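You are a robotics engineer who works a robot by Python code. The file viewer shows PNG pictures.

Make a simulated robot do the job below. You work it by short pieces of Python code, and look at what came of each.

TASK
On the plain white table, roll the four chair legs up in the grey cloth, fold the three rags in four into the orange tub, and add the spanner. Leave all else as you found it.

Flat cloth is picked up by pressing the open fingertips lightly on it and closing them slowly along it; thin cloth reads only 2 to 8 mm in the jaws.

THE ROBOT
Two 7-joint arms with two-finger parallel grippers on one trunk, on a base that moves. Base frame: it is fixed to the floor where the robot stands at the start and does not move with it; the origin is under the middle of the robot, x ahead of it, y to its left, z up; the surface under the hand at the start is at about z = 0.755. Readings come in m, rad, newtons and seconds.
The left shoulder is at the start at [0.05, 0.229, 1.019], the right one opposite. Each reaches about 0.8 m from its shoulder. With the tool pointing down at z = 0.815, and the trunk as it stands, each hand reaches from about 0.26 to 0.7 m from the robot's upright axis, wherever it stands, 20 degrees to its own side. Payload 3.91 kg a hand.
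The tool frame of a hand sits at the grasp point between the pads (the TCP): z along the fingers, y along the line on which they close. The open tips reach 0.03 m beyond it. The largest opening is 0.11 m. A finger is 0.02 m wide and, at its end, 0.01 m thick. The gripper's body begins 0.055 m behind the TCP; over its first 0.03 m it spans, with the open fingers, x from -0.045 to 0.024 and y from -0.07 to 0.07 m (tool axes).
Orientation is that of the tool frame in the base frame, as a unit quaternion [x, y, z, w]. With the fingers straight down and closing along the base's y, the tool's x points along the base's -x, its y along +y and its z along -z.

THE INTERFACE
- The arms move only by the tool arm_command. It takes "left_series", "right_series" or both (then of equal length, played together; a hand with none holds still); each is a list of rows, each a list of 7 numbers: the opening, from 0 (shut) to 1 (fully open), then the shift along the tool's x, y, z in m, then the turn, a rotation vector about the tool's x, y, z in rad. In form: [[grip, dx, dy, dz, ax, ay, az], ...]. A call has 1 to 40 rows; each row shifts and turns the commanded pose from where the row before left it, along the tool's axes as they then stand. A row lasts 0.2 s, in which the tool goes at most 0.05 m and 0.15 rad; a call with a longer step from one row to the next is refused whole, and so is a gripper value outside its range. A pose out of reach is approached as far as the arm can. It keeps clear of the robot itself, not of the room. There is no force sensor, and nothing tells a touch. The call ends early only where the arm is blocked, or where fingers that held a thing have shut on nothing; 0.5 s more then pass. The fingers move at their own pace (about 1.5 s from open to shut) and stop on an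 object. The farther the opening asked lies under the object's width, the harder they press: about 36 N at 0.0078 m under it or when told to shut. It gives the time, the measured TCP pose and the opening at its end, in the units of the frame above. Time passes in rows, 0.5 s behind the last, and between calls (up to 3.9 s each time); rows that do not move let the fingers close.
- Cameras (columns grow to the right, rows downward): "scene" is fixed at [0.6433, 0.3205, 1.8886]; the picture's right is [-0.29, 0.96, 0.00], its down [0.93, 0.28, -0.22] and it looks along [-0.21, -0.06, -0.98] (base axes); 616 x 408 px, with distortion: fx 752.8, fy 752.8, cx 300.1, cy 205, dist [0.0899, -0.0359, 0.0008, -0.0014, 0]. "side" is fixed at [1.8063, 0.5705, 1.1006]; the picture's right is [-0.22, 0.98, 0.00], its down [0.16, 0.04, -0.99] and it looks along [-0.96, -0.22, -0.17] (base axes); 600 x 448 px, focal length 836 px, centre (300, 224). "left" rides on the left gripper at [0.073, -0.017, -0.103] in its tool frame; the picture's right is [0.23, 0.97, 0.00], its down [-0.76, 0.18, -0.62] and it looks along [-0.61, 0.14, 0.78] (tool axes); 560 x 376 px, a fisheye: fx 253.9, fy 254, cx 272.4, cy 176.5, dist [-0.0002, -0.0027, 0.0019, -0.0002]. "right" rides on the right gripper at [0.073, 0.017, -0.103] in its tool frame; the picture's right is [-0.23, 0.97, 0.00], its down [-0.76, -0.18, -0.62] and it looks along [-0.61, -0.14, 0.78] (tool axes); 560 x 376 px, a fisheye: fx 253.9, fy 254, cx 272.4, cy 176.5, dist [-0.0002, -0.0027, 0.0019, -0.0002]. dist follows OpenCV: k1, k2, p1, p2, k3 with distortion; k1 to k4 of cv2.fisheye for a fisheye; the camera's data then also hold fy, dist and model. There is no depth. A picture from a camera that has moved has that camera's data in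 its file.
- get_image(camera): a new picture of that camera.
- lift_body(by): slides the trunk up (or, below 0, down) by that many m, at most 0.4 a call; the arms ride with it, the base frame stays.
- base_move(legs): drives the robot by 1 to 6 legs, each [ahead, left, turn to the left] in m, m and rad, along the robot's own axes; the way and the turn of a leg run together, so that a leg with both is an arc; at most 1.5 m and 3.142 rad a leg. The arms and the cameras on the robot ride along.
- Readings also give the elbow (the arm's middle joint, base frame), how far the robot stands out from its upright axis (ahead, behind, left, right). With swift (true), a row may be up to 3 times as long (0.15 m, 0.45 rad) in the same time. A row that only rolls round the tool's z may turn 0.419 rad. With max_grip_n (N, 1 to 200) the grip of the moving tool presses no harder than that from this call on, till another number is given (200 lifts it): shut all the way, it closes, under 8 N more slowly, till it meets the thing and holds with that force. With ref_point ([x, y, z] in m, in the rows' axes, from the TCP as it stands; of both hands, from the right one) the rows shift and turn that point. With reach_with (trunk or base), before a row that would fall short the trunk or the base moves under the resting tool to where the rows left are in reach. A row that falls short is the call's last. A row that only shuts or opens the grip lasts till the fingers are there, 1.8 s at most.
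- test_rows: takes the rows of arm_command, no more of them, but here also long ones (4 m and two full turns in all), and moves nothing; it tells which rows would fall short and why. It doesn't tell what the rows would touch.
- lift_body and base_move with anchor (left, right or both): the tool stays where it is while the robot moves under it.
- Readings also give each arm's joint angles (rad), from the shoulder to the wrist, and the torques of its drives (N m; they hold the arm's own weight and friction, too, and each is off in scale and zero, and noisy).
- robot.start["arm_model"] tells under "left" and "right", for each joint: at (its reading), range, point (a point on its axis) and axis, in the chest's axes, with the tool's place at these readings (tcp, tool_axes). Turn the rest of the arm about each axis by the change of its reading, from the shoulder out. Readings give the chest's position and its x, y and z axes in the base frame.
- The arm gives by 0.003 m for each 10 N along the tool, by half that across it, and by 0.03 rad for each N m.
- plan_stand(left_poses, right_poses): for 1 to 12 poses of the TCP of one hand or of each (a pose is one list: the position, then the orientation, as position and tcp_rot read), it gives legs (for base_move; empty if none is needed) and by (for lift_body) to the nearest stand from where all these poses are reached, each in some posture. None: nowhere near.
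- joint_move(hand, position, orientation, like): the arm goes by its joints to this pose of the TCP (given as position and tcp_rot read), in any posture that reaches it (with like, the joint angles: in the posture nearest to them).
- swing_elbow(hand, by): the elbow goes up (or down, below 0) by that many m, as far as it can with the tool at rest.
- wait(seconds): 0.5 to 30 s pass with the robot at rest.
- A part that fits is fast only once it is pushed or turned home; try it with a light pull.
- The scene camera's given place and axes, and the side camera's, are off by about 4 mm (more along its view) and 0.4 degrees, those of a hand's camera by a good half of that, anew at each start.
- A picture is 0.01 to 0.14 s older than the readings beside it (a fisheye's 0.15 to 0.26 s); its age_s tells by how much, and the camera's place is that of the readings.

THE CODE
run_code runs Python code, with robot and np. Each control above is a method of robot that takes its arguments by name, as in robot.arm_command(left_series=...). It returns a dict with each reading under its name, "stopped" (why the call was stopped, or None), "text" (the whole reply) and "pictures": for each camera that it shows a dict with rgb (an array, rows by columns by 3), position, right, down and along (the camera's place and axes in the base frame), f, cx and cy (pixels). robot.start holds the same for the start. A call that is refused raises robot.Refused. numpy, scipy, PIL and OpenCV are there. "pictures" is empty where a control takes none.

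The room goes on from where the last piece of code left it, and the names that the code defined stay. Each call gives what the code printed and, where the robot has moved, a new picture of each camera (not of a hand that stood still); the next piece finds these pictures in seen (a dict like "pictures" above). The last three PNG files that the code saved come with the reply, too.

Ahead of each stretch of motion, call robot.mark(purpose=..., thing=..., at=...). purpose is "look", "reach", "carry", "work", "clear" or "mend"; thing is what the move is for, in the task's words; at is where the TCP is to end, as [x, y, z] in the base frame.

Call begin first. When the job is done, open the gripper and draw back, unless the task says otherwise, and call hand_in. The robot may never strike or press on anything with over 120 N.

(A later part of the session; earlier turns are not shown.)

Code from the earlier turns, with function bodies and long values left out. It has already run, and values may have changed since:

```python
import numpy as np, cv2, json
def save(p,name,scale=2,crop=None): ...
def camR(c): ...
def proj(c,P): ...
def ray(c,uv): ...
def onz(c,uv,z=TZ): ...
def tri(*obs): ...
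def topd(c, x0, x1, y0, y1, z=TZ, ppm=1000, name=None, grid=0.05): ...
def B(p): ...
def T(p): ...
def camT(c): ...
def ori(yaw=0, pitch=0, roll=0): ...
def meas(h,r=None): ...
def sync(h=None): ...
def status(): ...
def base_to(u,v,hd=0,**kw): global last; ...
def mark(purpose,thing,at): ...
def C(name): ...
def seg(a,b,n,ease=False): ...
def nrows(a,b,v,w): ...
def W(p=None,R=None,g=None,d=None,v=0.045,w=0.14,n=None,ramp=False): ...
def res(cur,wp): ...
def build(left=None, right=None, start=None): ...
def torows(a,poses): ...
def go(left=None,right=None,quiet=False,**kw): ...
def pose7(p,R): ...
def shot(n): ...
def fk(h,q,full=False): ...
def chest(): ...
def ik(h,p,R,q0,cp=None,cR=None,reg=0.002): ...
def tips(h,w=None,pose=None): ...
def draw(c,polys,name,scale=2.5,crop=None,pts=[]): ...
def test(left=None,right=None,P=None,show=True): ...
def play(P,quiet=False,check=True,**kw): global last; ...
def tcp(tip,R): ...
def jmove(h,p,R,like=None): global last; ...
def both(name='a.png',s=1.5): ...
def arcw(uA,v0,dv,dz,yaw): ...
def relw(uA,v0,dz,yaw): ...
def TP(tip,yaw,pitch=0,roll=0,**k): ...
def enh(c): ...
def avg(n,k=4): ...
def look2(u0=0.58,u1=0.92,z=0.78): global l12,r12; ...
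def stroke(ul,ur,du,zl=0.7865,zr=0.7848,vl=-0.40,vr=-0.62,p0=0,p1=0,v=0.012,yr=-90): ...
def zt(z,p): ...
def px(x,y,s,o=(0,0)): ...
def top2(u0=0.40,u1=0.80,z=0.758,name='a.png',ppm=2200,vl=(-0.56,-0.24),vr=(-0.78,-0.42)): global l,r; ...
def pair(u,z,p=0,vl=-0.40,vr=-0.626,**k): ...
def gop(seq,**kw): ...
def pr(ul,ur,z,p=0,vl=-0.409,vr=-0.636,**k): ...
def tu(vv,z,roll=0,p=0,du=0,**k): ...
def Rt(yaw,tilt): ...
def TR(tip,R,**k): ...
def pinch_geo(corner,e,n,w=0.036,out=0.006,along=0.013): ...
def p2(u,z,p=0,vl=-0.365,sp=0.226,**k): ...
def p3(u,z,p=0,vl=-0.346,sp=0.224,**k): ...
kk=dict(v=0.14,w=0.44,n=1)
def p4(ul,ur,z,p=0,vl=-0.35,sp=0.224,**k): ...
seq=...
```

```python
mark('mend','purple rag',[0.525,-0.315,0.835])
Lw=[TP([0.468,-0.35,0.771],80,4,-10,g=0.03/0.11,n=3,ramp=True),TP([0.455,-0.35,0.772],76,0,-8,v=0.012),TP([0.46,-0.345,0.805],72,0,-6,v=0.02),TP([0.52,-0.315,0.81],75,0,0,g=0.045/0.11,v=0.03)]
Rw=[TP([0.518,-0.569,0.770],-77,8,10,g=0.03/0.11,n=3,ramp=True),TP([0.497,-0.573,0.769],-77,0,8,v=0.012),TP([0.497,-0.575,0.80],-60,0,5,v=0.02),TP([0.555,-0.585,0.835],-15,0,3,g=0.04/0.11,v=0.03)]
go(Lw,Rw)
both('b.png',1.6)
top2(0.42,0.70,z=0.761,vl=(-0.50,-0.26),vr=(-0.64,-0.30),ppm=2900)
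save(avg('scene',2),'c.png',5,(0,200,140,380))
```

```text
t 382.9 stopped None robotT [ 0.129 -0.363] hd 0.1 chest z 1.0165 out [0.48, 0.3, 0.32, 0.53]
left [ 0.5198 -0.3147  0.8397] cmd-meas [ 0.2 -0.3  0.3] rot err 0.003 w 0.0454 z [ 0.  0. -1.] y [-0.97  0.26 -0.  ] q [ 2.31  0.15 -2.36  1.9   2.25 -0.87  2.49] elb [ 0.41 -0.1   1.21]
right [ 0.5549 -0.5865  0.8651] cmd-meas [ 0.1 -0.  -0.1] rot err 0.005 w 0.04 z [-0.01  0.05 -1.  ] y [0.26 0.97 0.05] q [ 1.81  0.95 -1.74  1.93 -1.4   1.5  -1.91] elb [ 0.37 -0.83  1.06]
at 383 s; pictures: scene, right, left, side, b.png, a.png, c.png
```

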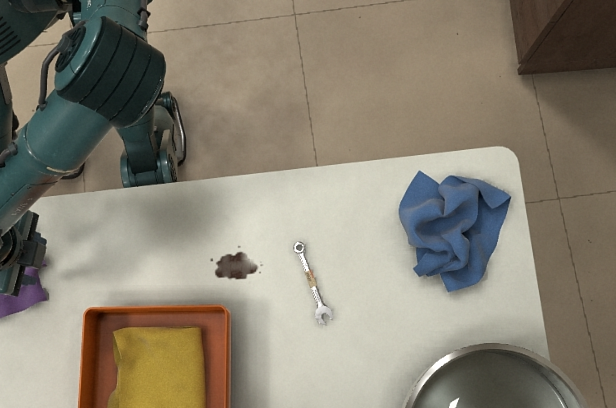

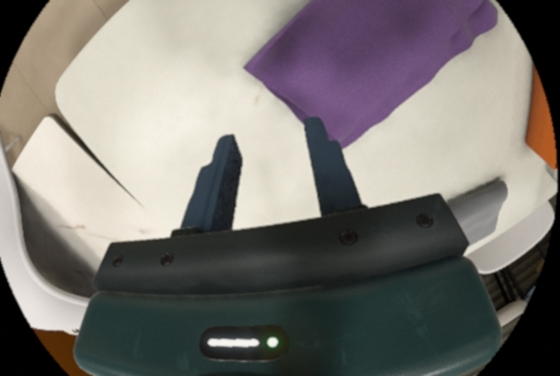

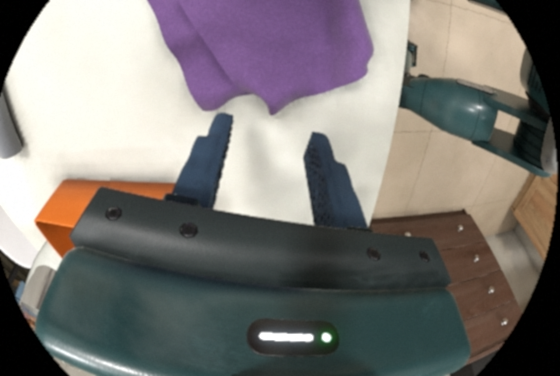

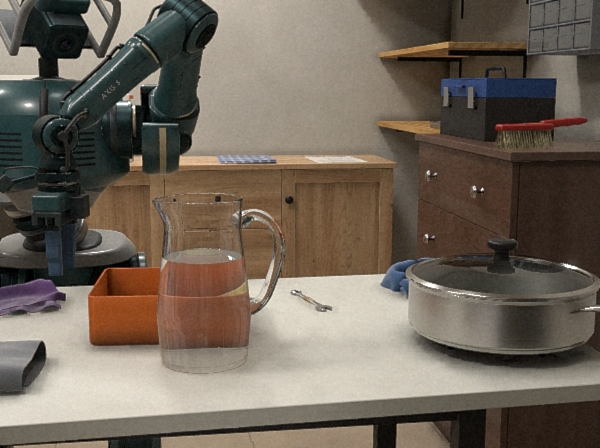

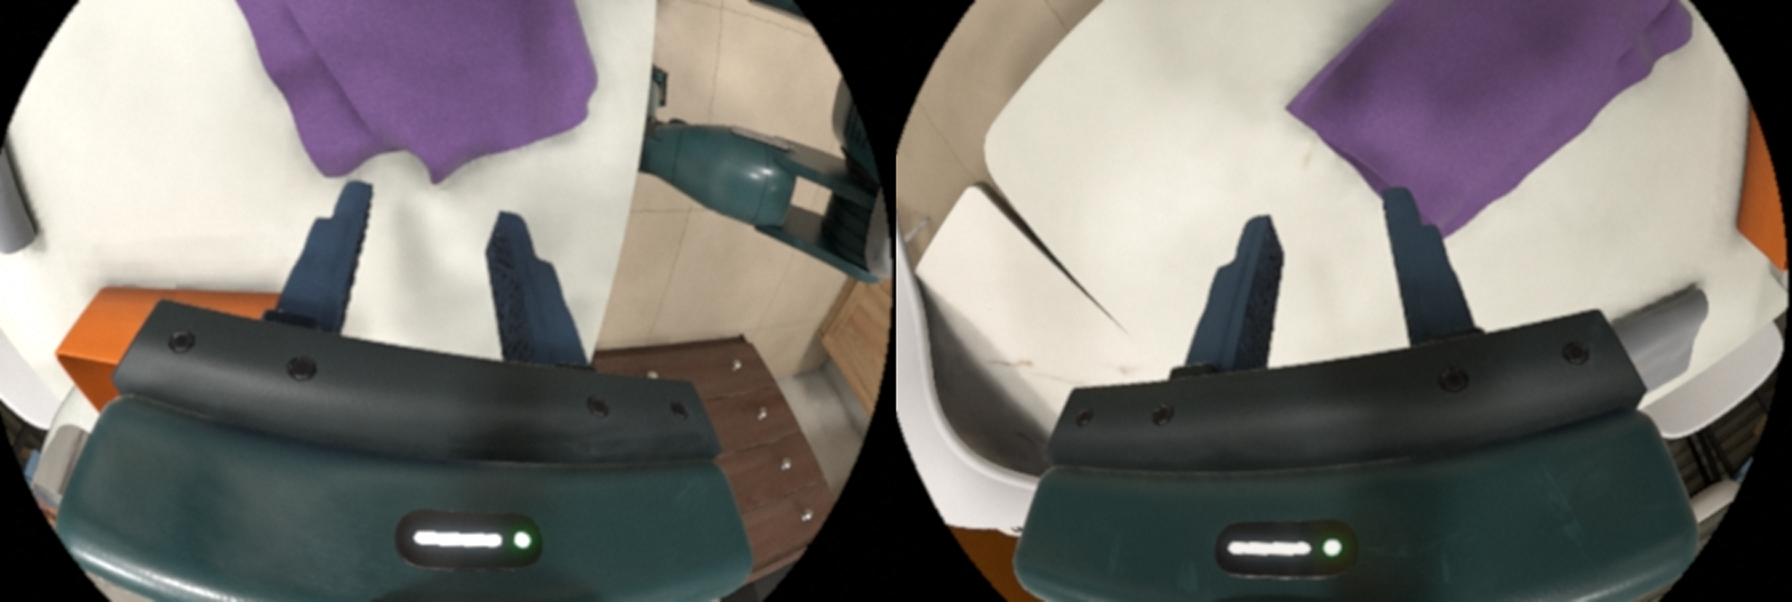

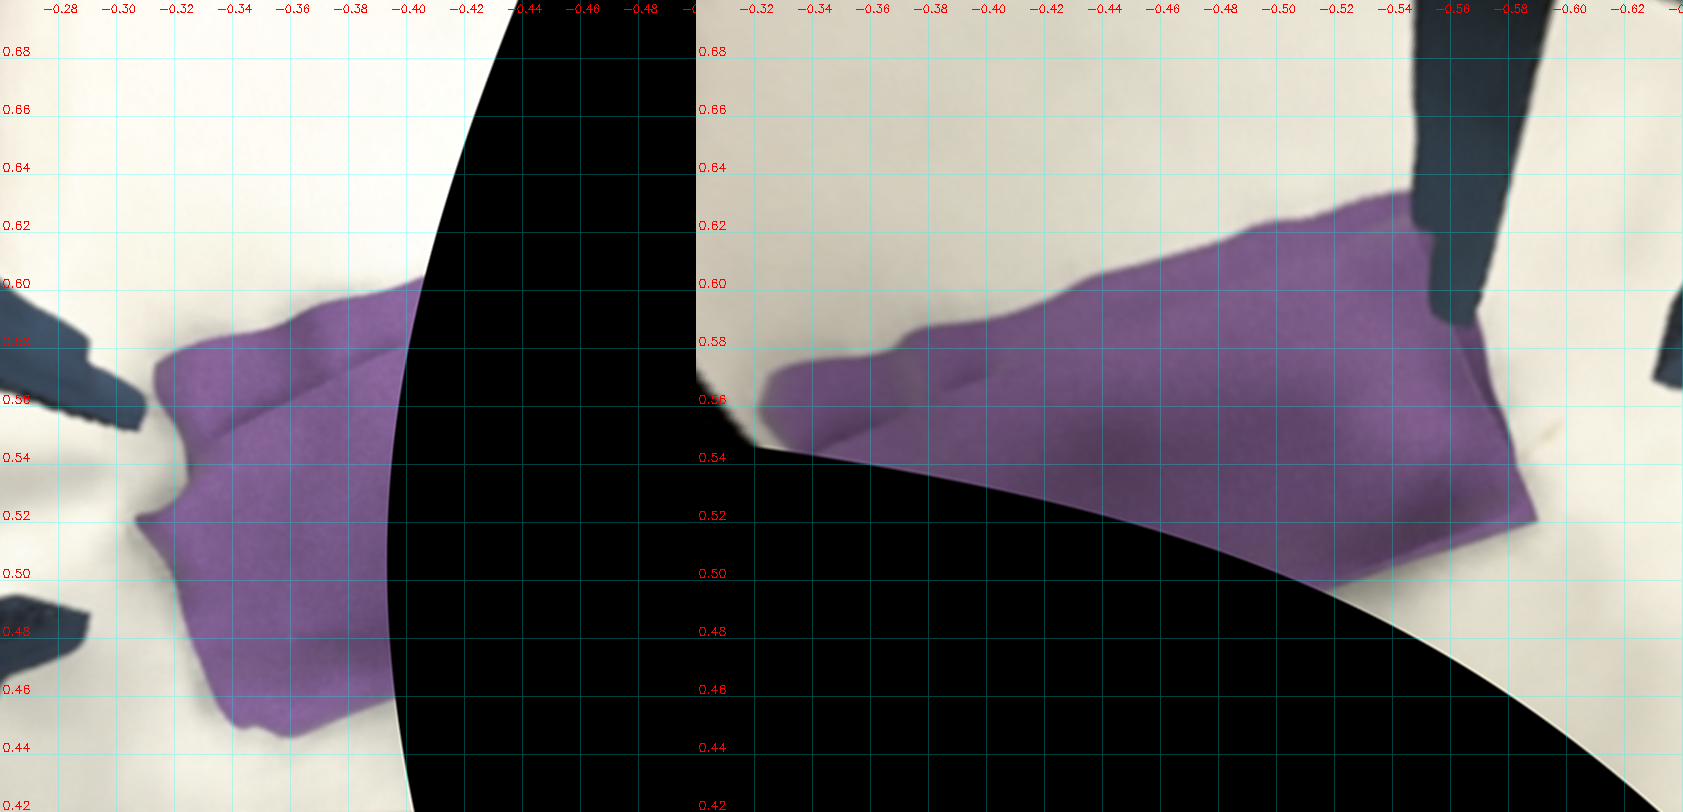

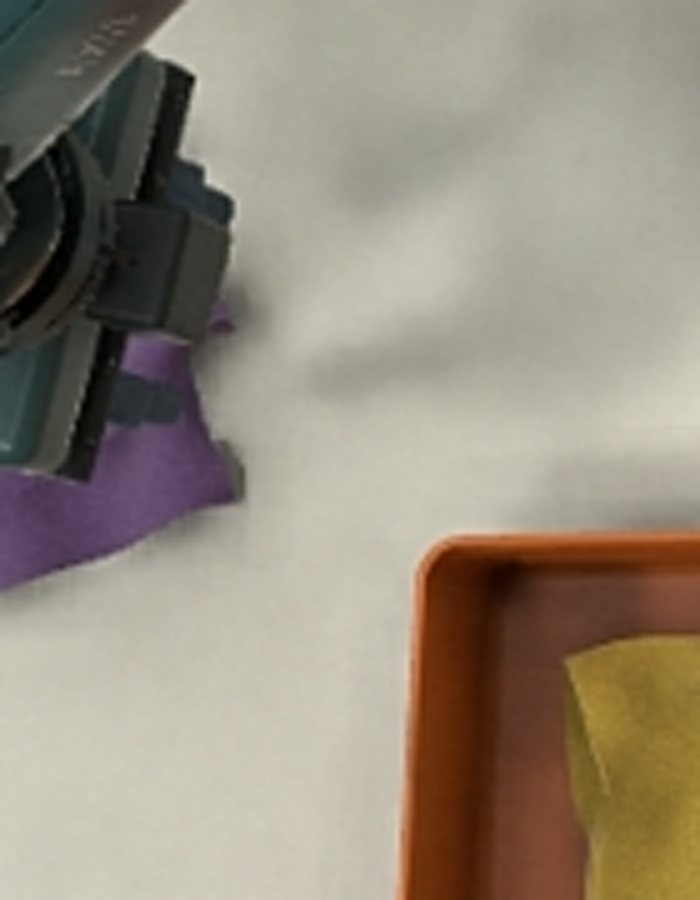

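```python
sd=avg('side',5); l=avg('left',3); sc=avg('scene',3)
save(enh(sd),'a.png',12,(0,265,90,335))
save(l,'b.png',6,(140,0,400,140))
print(tri((l,(435/1.6,183/1.6)),(sc,px(233,325,5,(0,200)))))
```

```text
(array([ 0.51958566, -0.31302597,  0.77537328]), [0.0008255253481508933, 0.0008239749387994379])
at 383 s; pictures: a.png, b.png
```

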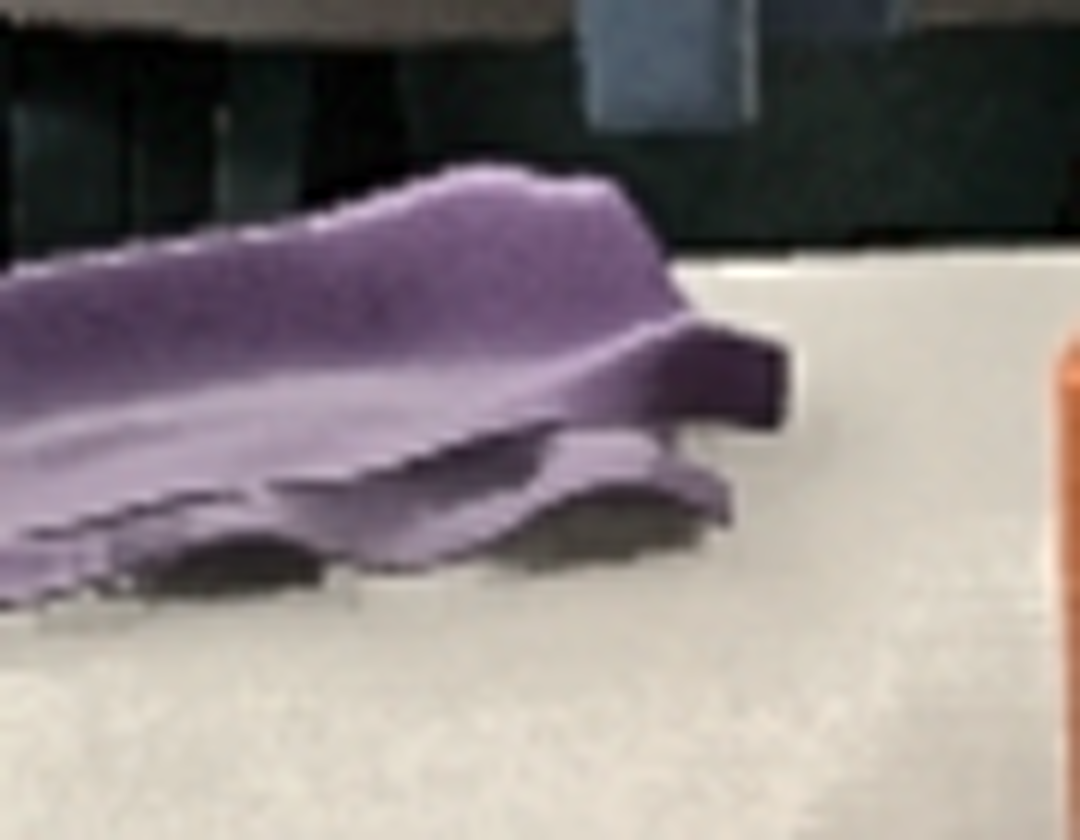

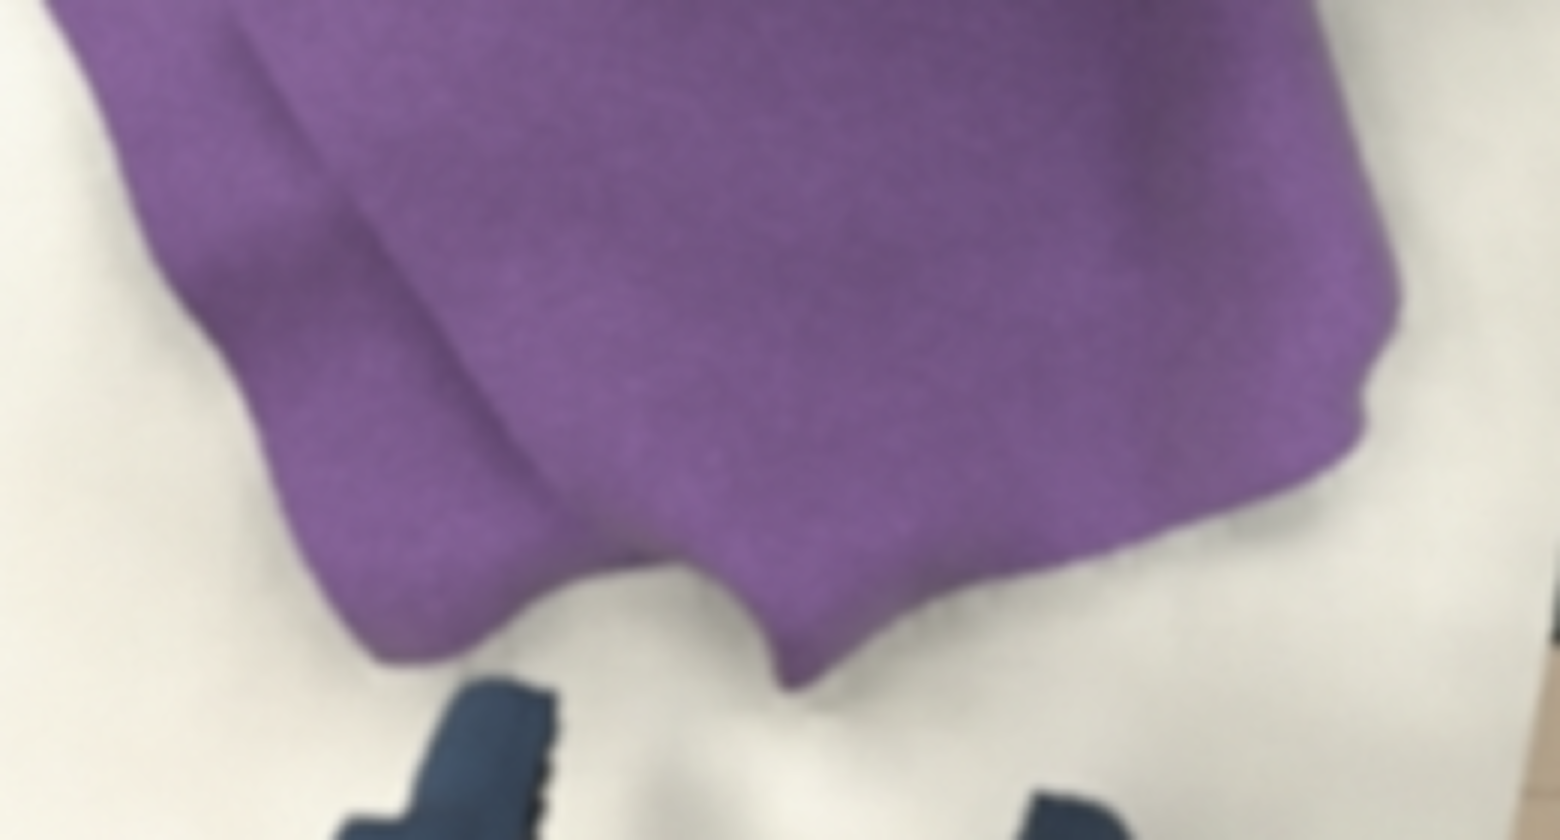

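```python
mark('mend','purple rag',[0.565,-0.31,0.80])
go([TP([0.521,-0.318,0.78],88,g=0.036/0.11,v=0.02),TP([0.521,-0.318,0.7605],90,v=0.01),TP([0.521,-0.318,0.7605],90,g=0,n=5,ramp=True),W(n=2)])
l=shot('left'); save(l,'a.png',4,(130,0,430,230))
go([TP([0.526,-0.316,0.777],90,-4,v=0.012),TP([0.552,-0.310,0.778],90,-12,v=0.012),TP([0.563,-0.309,0.766],90,-18,v=0.01)])
l=avg('left',2); save(l,'b.png',4,(130,0,430,230))
top2(0.42,0.70,z=0.761,vl=(-0.50,-0.26),vr=(-0.64,-0.30),ppm=2900,name='c.png')
```

```text
t 386.6 stopped None robotT [ 0.129 -0.363] hd 0.1 chest z 1.0166 out [0.48, 0.3, 0.3, 0.53]
left [ 0.5205 -0.318   0.7909] cmd-meas [ 0.5  0.  -0.4] rot err 0.002 w 0.0023 z [ 0. -0. -1.] y [-1.  0. -0.] q [ 2.24  0.05 -2.46  1.88  2.24 -0.73  2.76] elb [ 0.43 -0.13  1.2 ]
right [ 0.5549 -0.5865  0.8651] cmd-meas [ 0.1 -0.1 -0.1] rot err 0.003 w 0.04 z [-0.    0.05 -1.  ] y [0.26 0.96 0.05] q [ 1.81  0.95 -1.74  1.93 -1.4   1.5  -1.91] elb [ 0.37 -0.83  1.06]
t 388.4 stopped None robotT [ 0.129 -0.363] hd 0.1 chest z 1.0158 out [0.56, 0.3, 0.33, 0.53]
left [ 0.5731 -0.3084  0.7942] cmd-meas [-0.8 -0.6  0.3] rot err 0.003 w 0.0023 z [-0.31 -0.   -0.95] y [-0.95  0.    0.31] q [ 1.93  0.18 -2.25  1.42  2.35 -1.25  2.44] elb [ 0.47 -0.1   1.11]
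right [ 0.555  -0.5864  0.865 ] cmd-meas [ 0.  -0.1 -0. ] rot err 0.003 w 0.04 z [-0.    0.05 -1.  ] y [0.26 0.96 0.05] q [ 1.81  0.95 -1.74  1.93 -1.4   1.5  -1.91] elb [ 0.37 -0.83  1.06]
at 388 s; pictures: scene, left, side, a.png, b.png, c.png
```

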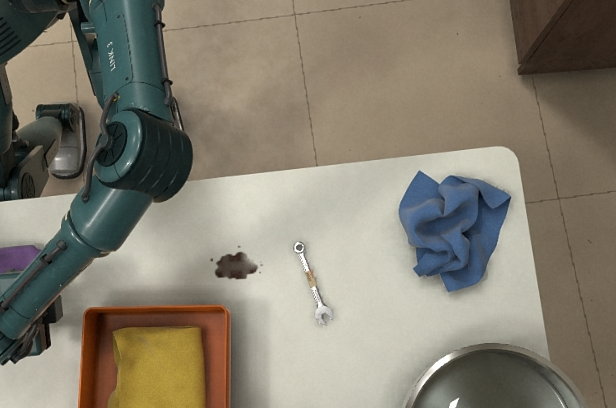

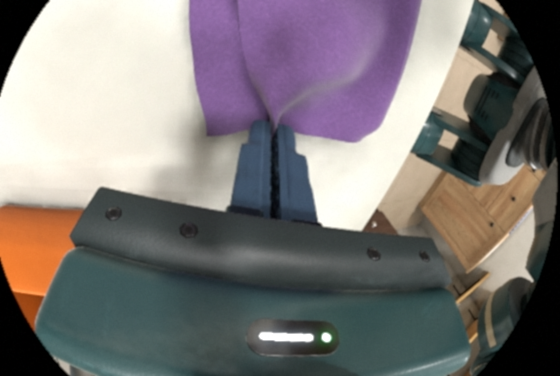

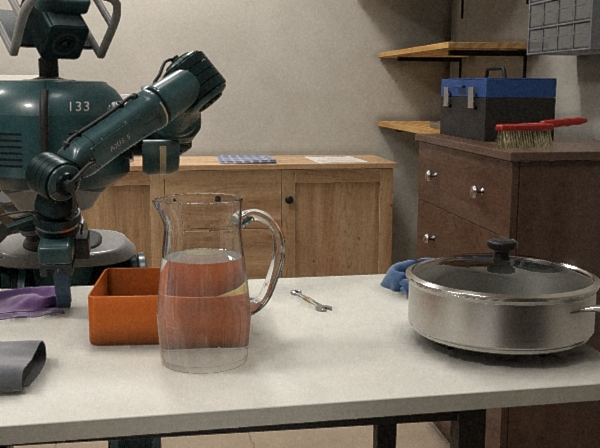

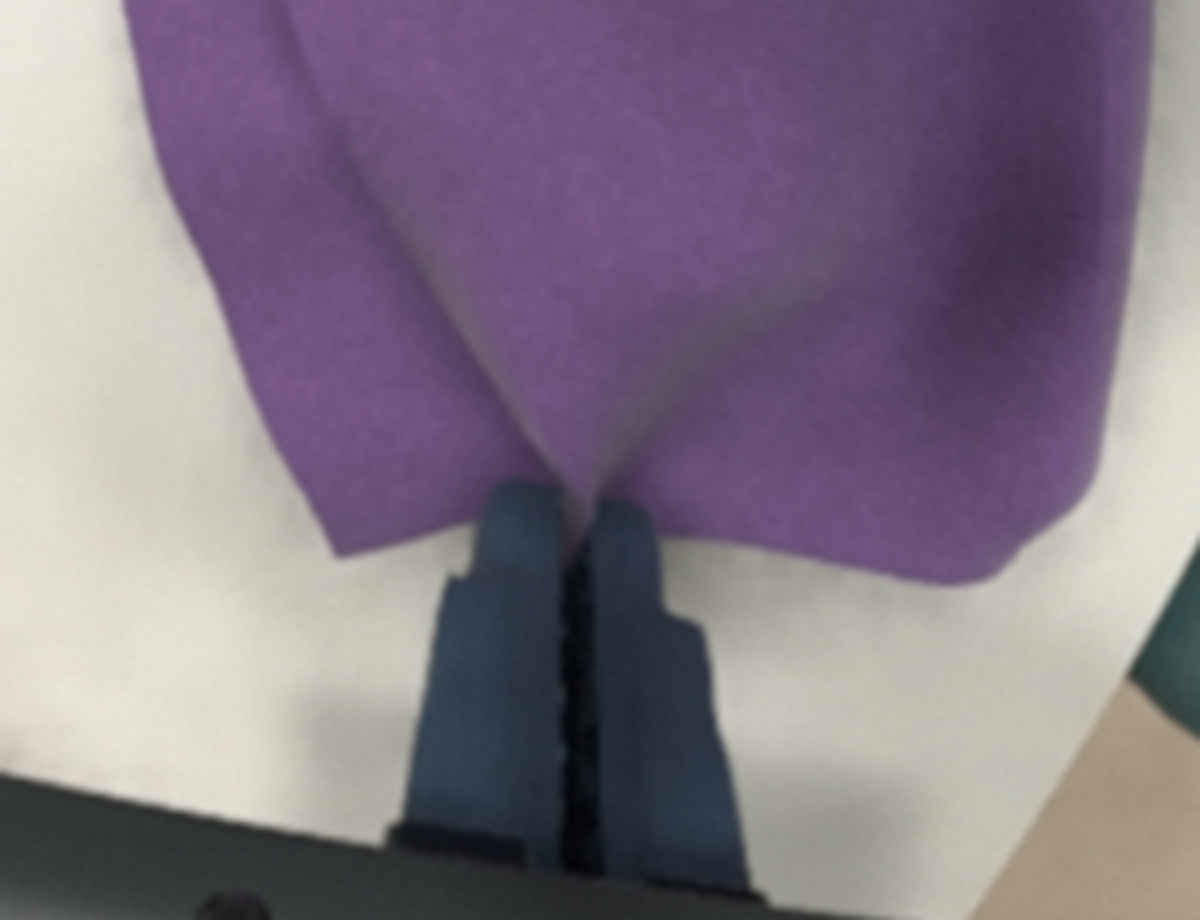

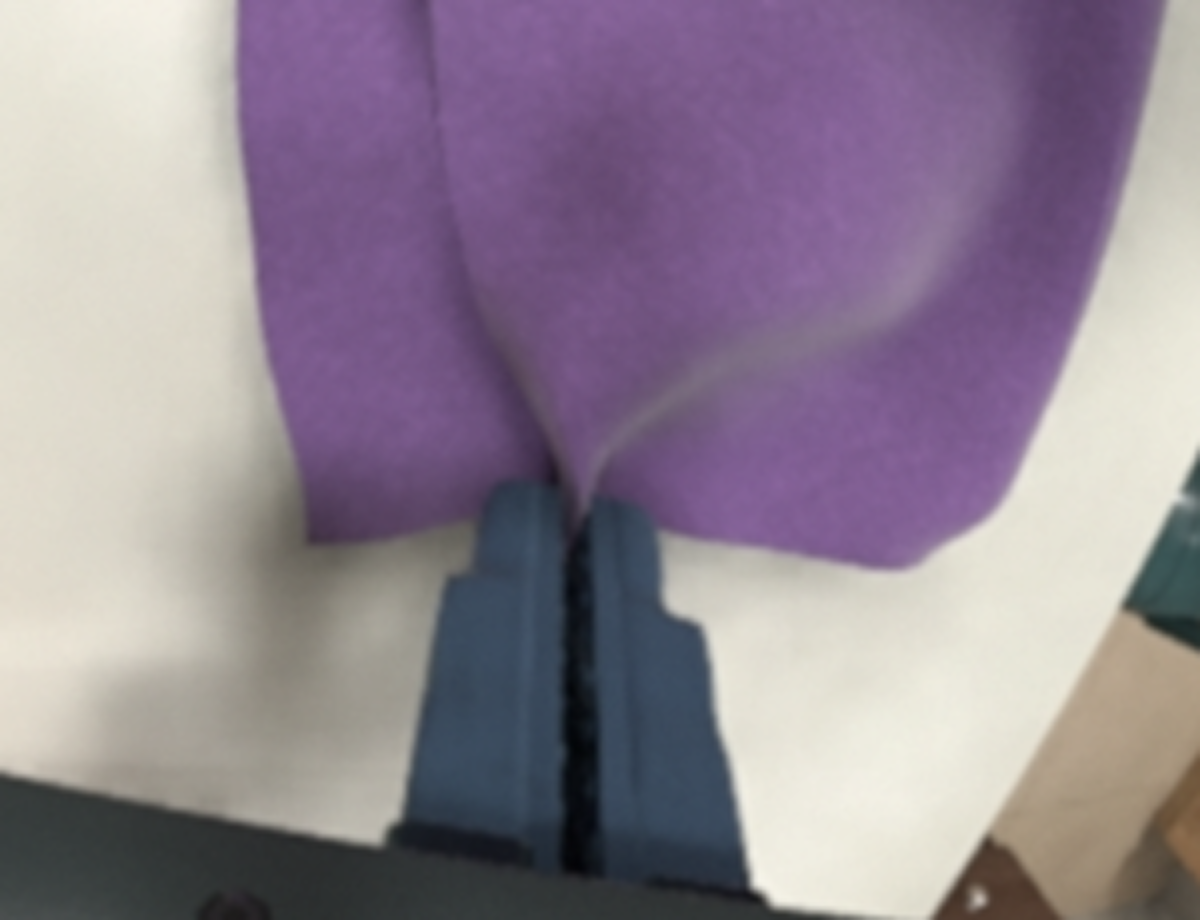

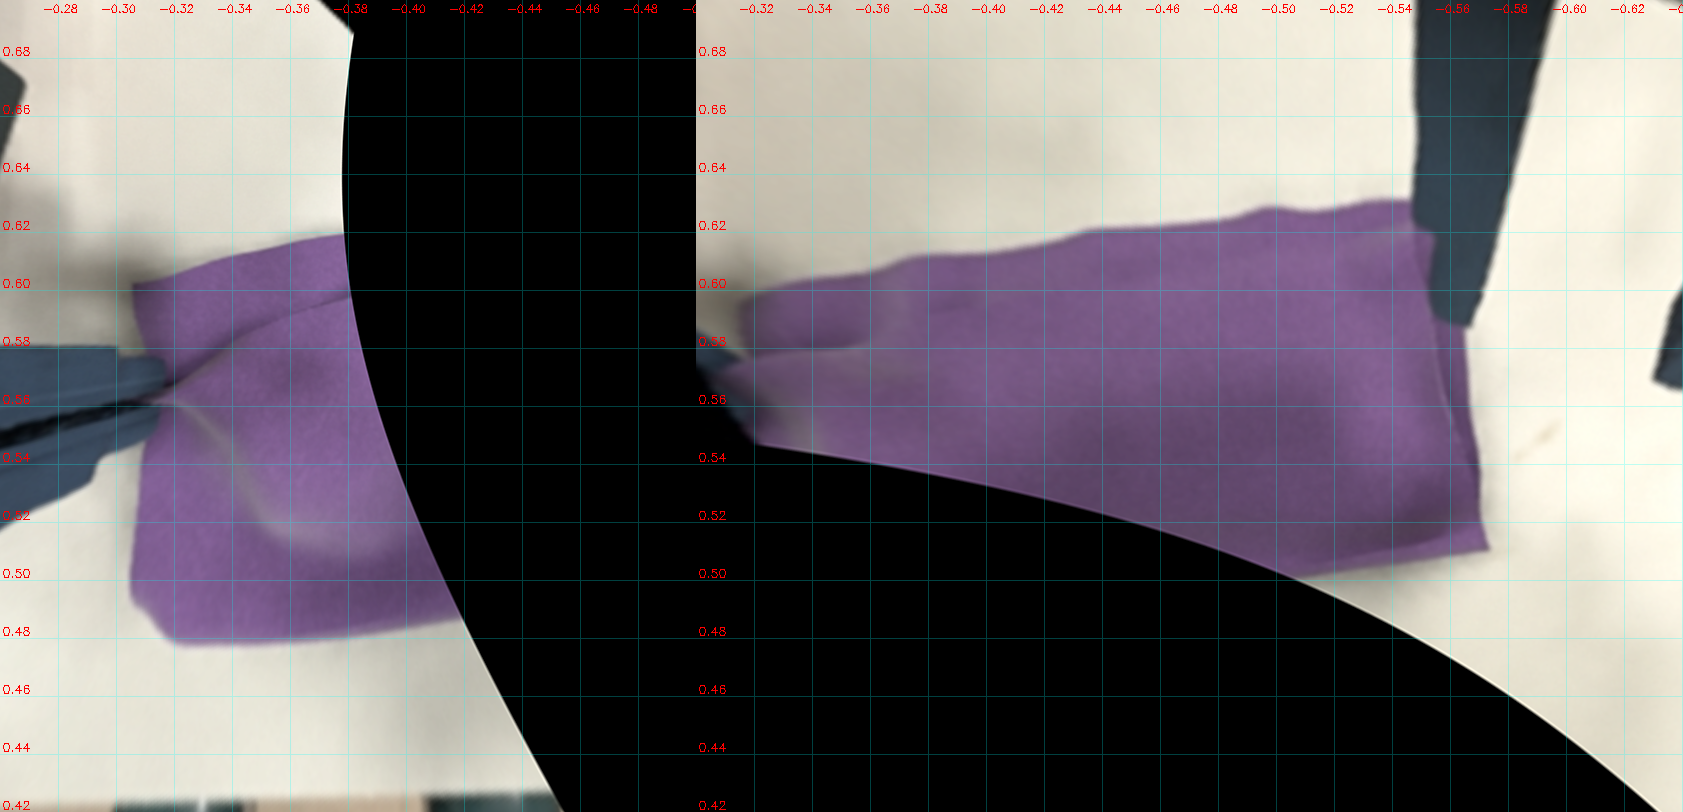

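```python
mark('clear','purple rag',[0.56,-0.13,0.92])
go([TP([0.578,-0.311,0.7655],90,-10,g=0.03/0.11,n=3,ramp=True),TP([0.603,-0.315,0.766],88,-2,v=0.012),TP([0.60,-0.315,0.80],80,0,v=0.025)],quiet=True)
mark('reach','purple rag',[0.566,-0.553,0.81])
go([TP([0.58,-0.29,0.87],55,0),TP([0.55,-0.20,0.89],15,0),TP([0.53,-0.12,0.89],-20,0,g=0.045/0.11)],
   [TP([0.558,-0.575,0.83],-8,0,3),TP([0.563,-0.56,0.81],2,0,3,g=0.042/0.11),TP([0.566,-0.553,0.785],7,0,3)])
top2(0.44,0.68,z=0.761,vl=(-0.56,-0.26),vr=(-0.64,-0.34),ppm=2900,name='a.png')
save(avg('scene',2),'c.png',5,(0,200,140,380))
save(enh(avg('side',3)),'b.png',12,(0,265,90,335))
```

```text
t 393.5 stopped None robotT [ 0.129 -0.363] hd 0.1 chest z 1.0171 out [0.48, 0.3, 0.54, 0.51]
left [ 0.5295 -0.1203  0.9203] cmd-meas [ 0.5  0.3 -0.3] rot err 0.007 w 0.0454 z [ 0.01 -0.   -1.  ] y [0.34 0.94 0.  ] q [ 2.22  0.96 -2.05  2.    1.92 -1.49  0.59] elb [0.33 0.11 1.13]
right [ 0.5658 -0.5542  0.8141] cmd-meas [ 0.2 -0.4  0.9] rot err 0.003 w 0.0428 z [-0.    0.05 -1.  ] y [-0.12  0.99  0.05] q [ 1.69  0.84 -1.76  1.89 -1.5   1.4  -2.23] elb [ 0.4  -0.81  1.04]
at 393 s; pictures: scene, right, left, side, a.png, c.png, b.png
```

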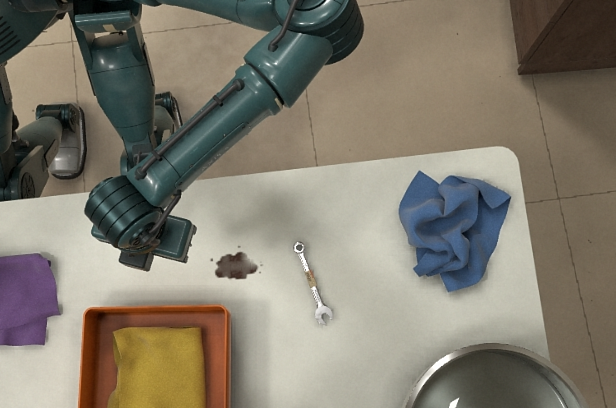

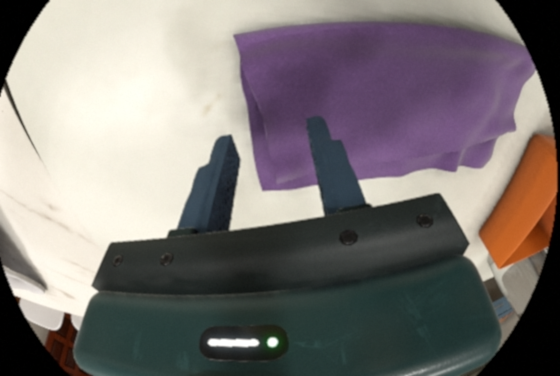

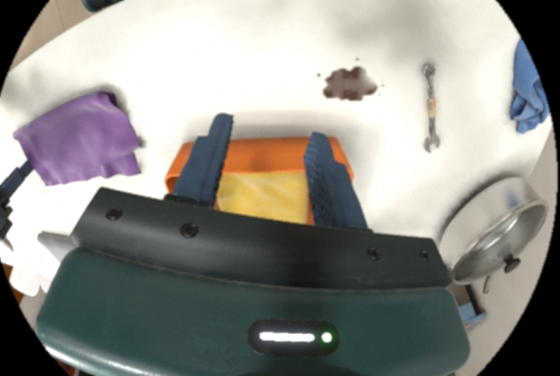

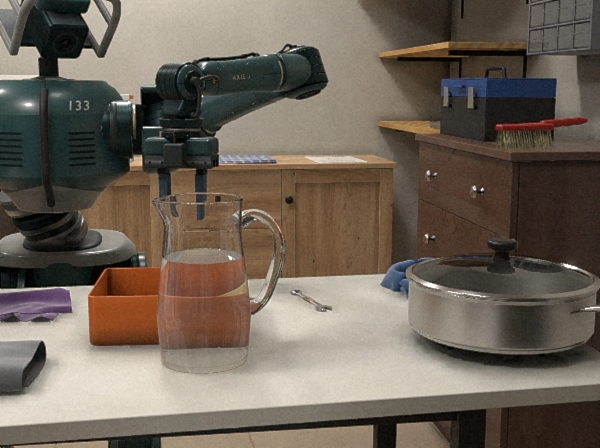

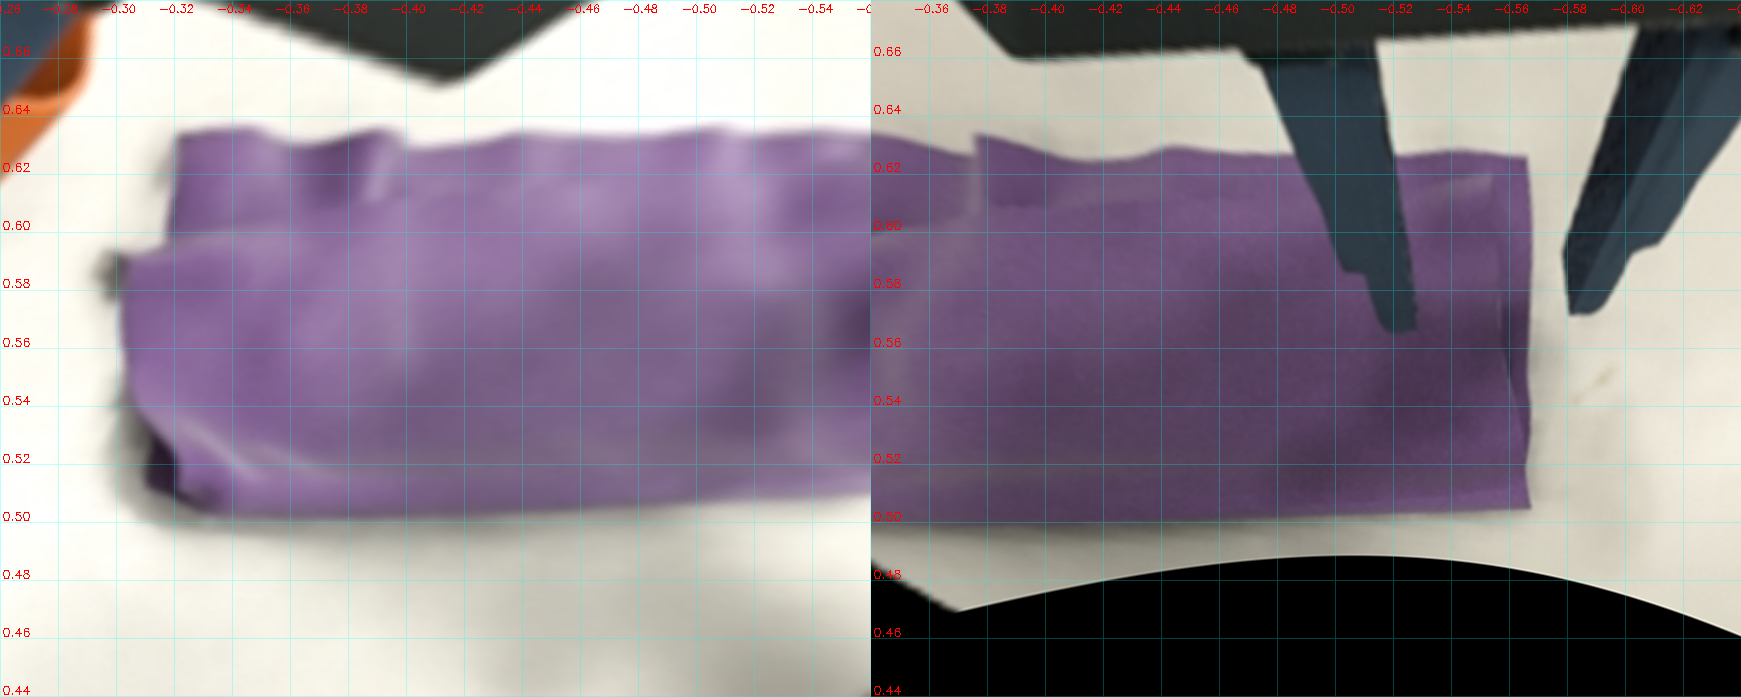

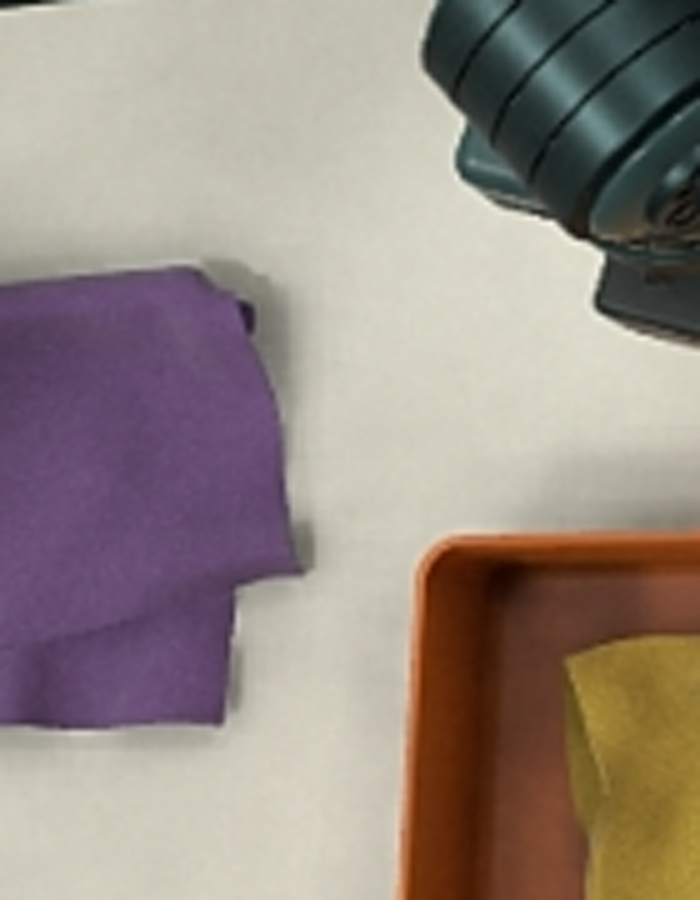

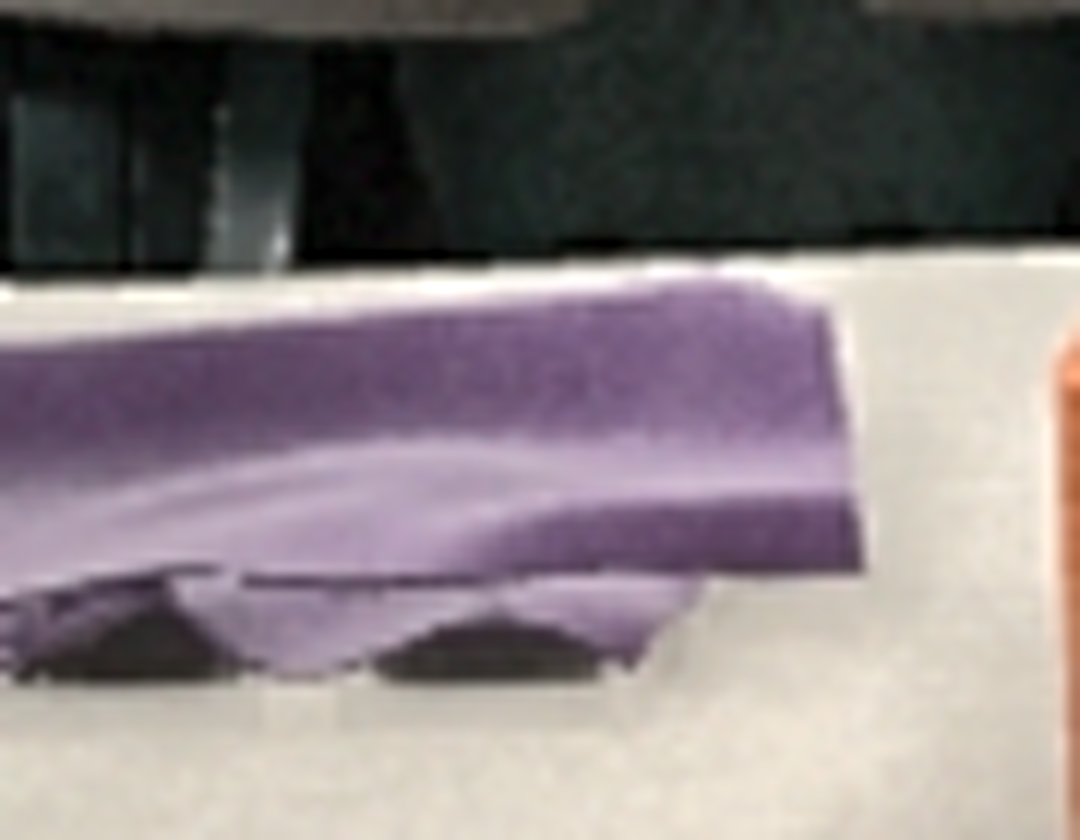

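```python
mark('reach','purple rag',[0.566,-0.531,0.786])
go(right=[TP([0.566,-0.551,0.767],1,0,2,v=0.012),TP([0.566,-0.551,0.7548],1,0,2,v=0.006),TP([0.566,-0.540,0.7548],1,0,3.5,g=0.02/0.11,n=3,ramp=True),TP([0.566,-0.531,0.7552],1,0,8,g=0,n=4,ramp=True),W(n=2)])
r=shot('right'); save(r,'a.png',4,(130,0,430,230))
mark('work','purple rag',[0.566,-0.50,0.86])
go(right=[TP([0.566,-0.529,0.78],0,0,6,v=0.015),TP([0.566,-0.51,0.82],0,0,1,v=0.025)])
r=shot('right'); save(r,'b.png',3)
l=avg('left',2); save(l,'c.png',6,(0,60,170,230))
```

```text
t 396.4 stopped None robotT [ 0.129 -0.363] hd 0.1 chest z 1.0171 out [0.48, 0.3, 0.54, 0.51]
left [ 0.5293 -0.1198  0.92  ] cmd-meas [ 0.7 -0.2  0. ] rot err 0.008 w 0.0454 z [ 0.  0. -1.] y [0.34 0.94 0.  ] q [ 2.22  0.96 -2.05  2.    1.92 -1.49  0.59] elb [0.33 0.11 1.13]
right [ 0.5665 -0.5342  0.7869] cmd-meas [-0.5 -0.9 -2. ] rot err 0.007 w 0.0067 z [ 0.01  0.14 -0.99] y [-0.02  0.99  0.14] q [ 1.61  0.83 -1.75  1.88 -1.53  1.29 -2.12] elb [ 0.4  -0.81  1.02]
t 397.8 stopped None robotT [ 0.129 -0.363] hd 0.1 chest z 1.0161 out [0.48, 0.3, 0.54, 0.48]
left [ 0.5296 -0.1199  0.9201] cmd-meas [ 0.4 -0.1 -0.1] rot err 0.008 w 0.0454 z [ 0.  0. -1.] y [0.34 0.94 0.  ] q [ 2.22  0.96 -2.05  1.99  1.92 -1.49  0.59] elb [0.33 0.11 1.13]
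right [ 0.5663 -0.5095  0.8498] cmd-meas [-0.3 -1.   0.2] rot err 0.003 w 0.0025 z [-0.    0.02 -1.  ] y [-0.    1.    0.02] q [ 1.76  0.7  -1.73  1.86 -1.44  1.48 -2.  ] elb [ 0.42 -0.78  1.06]
at 398 s; pictures: scene, right, side, a.png, b.png, c.png
```

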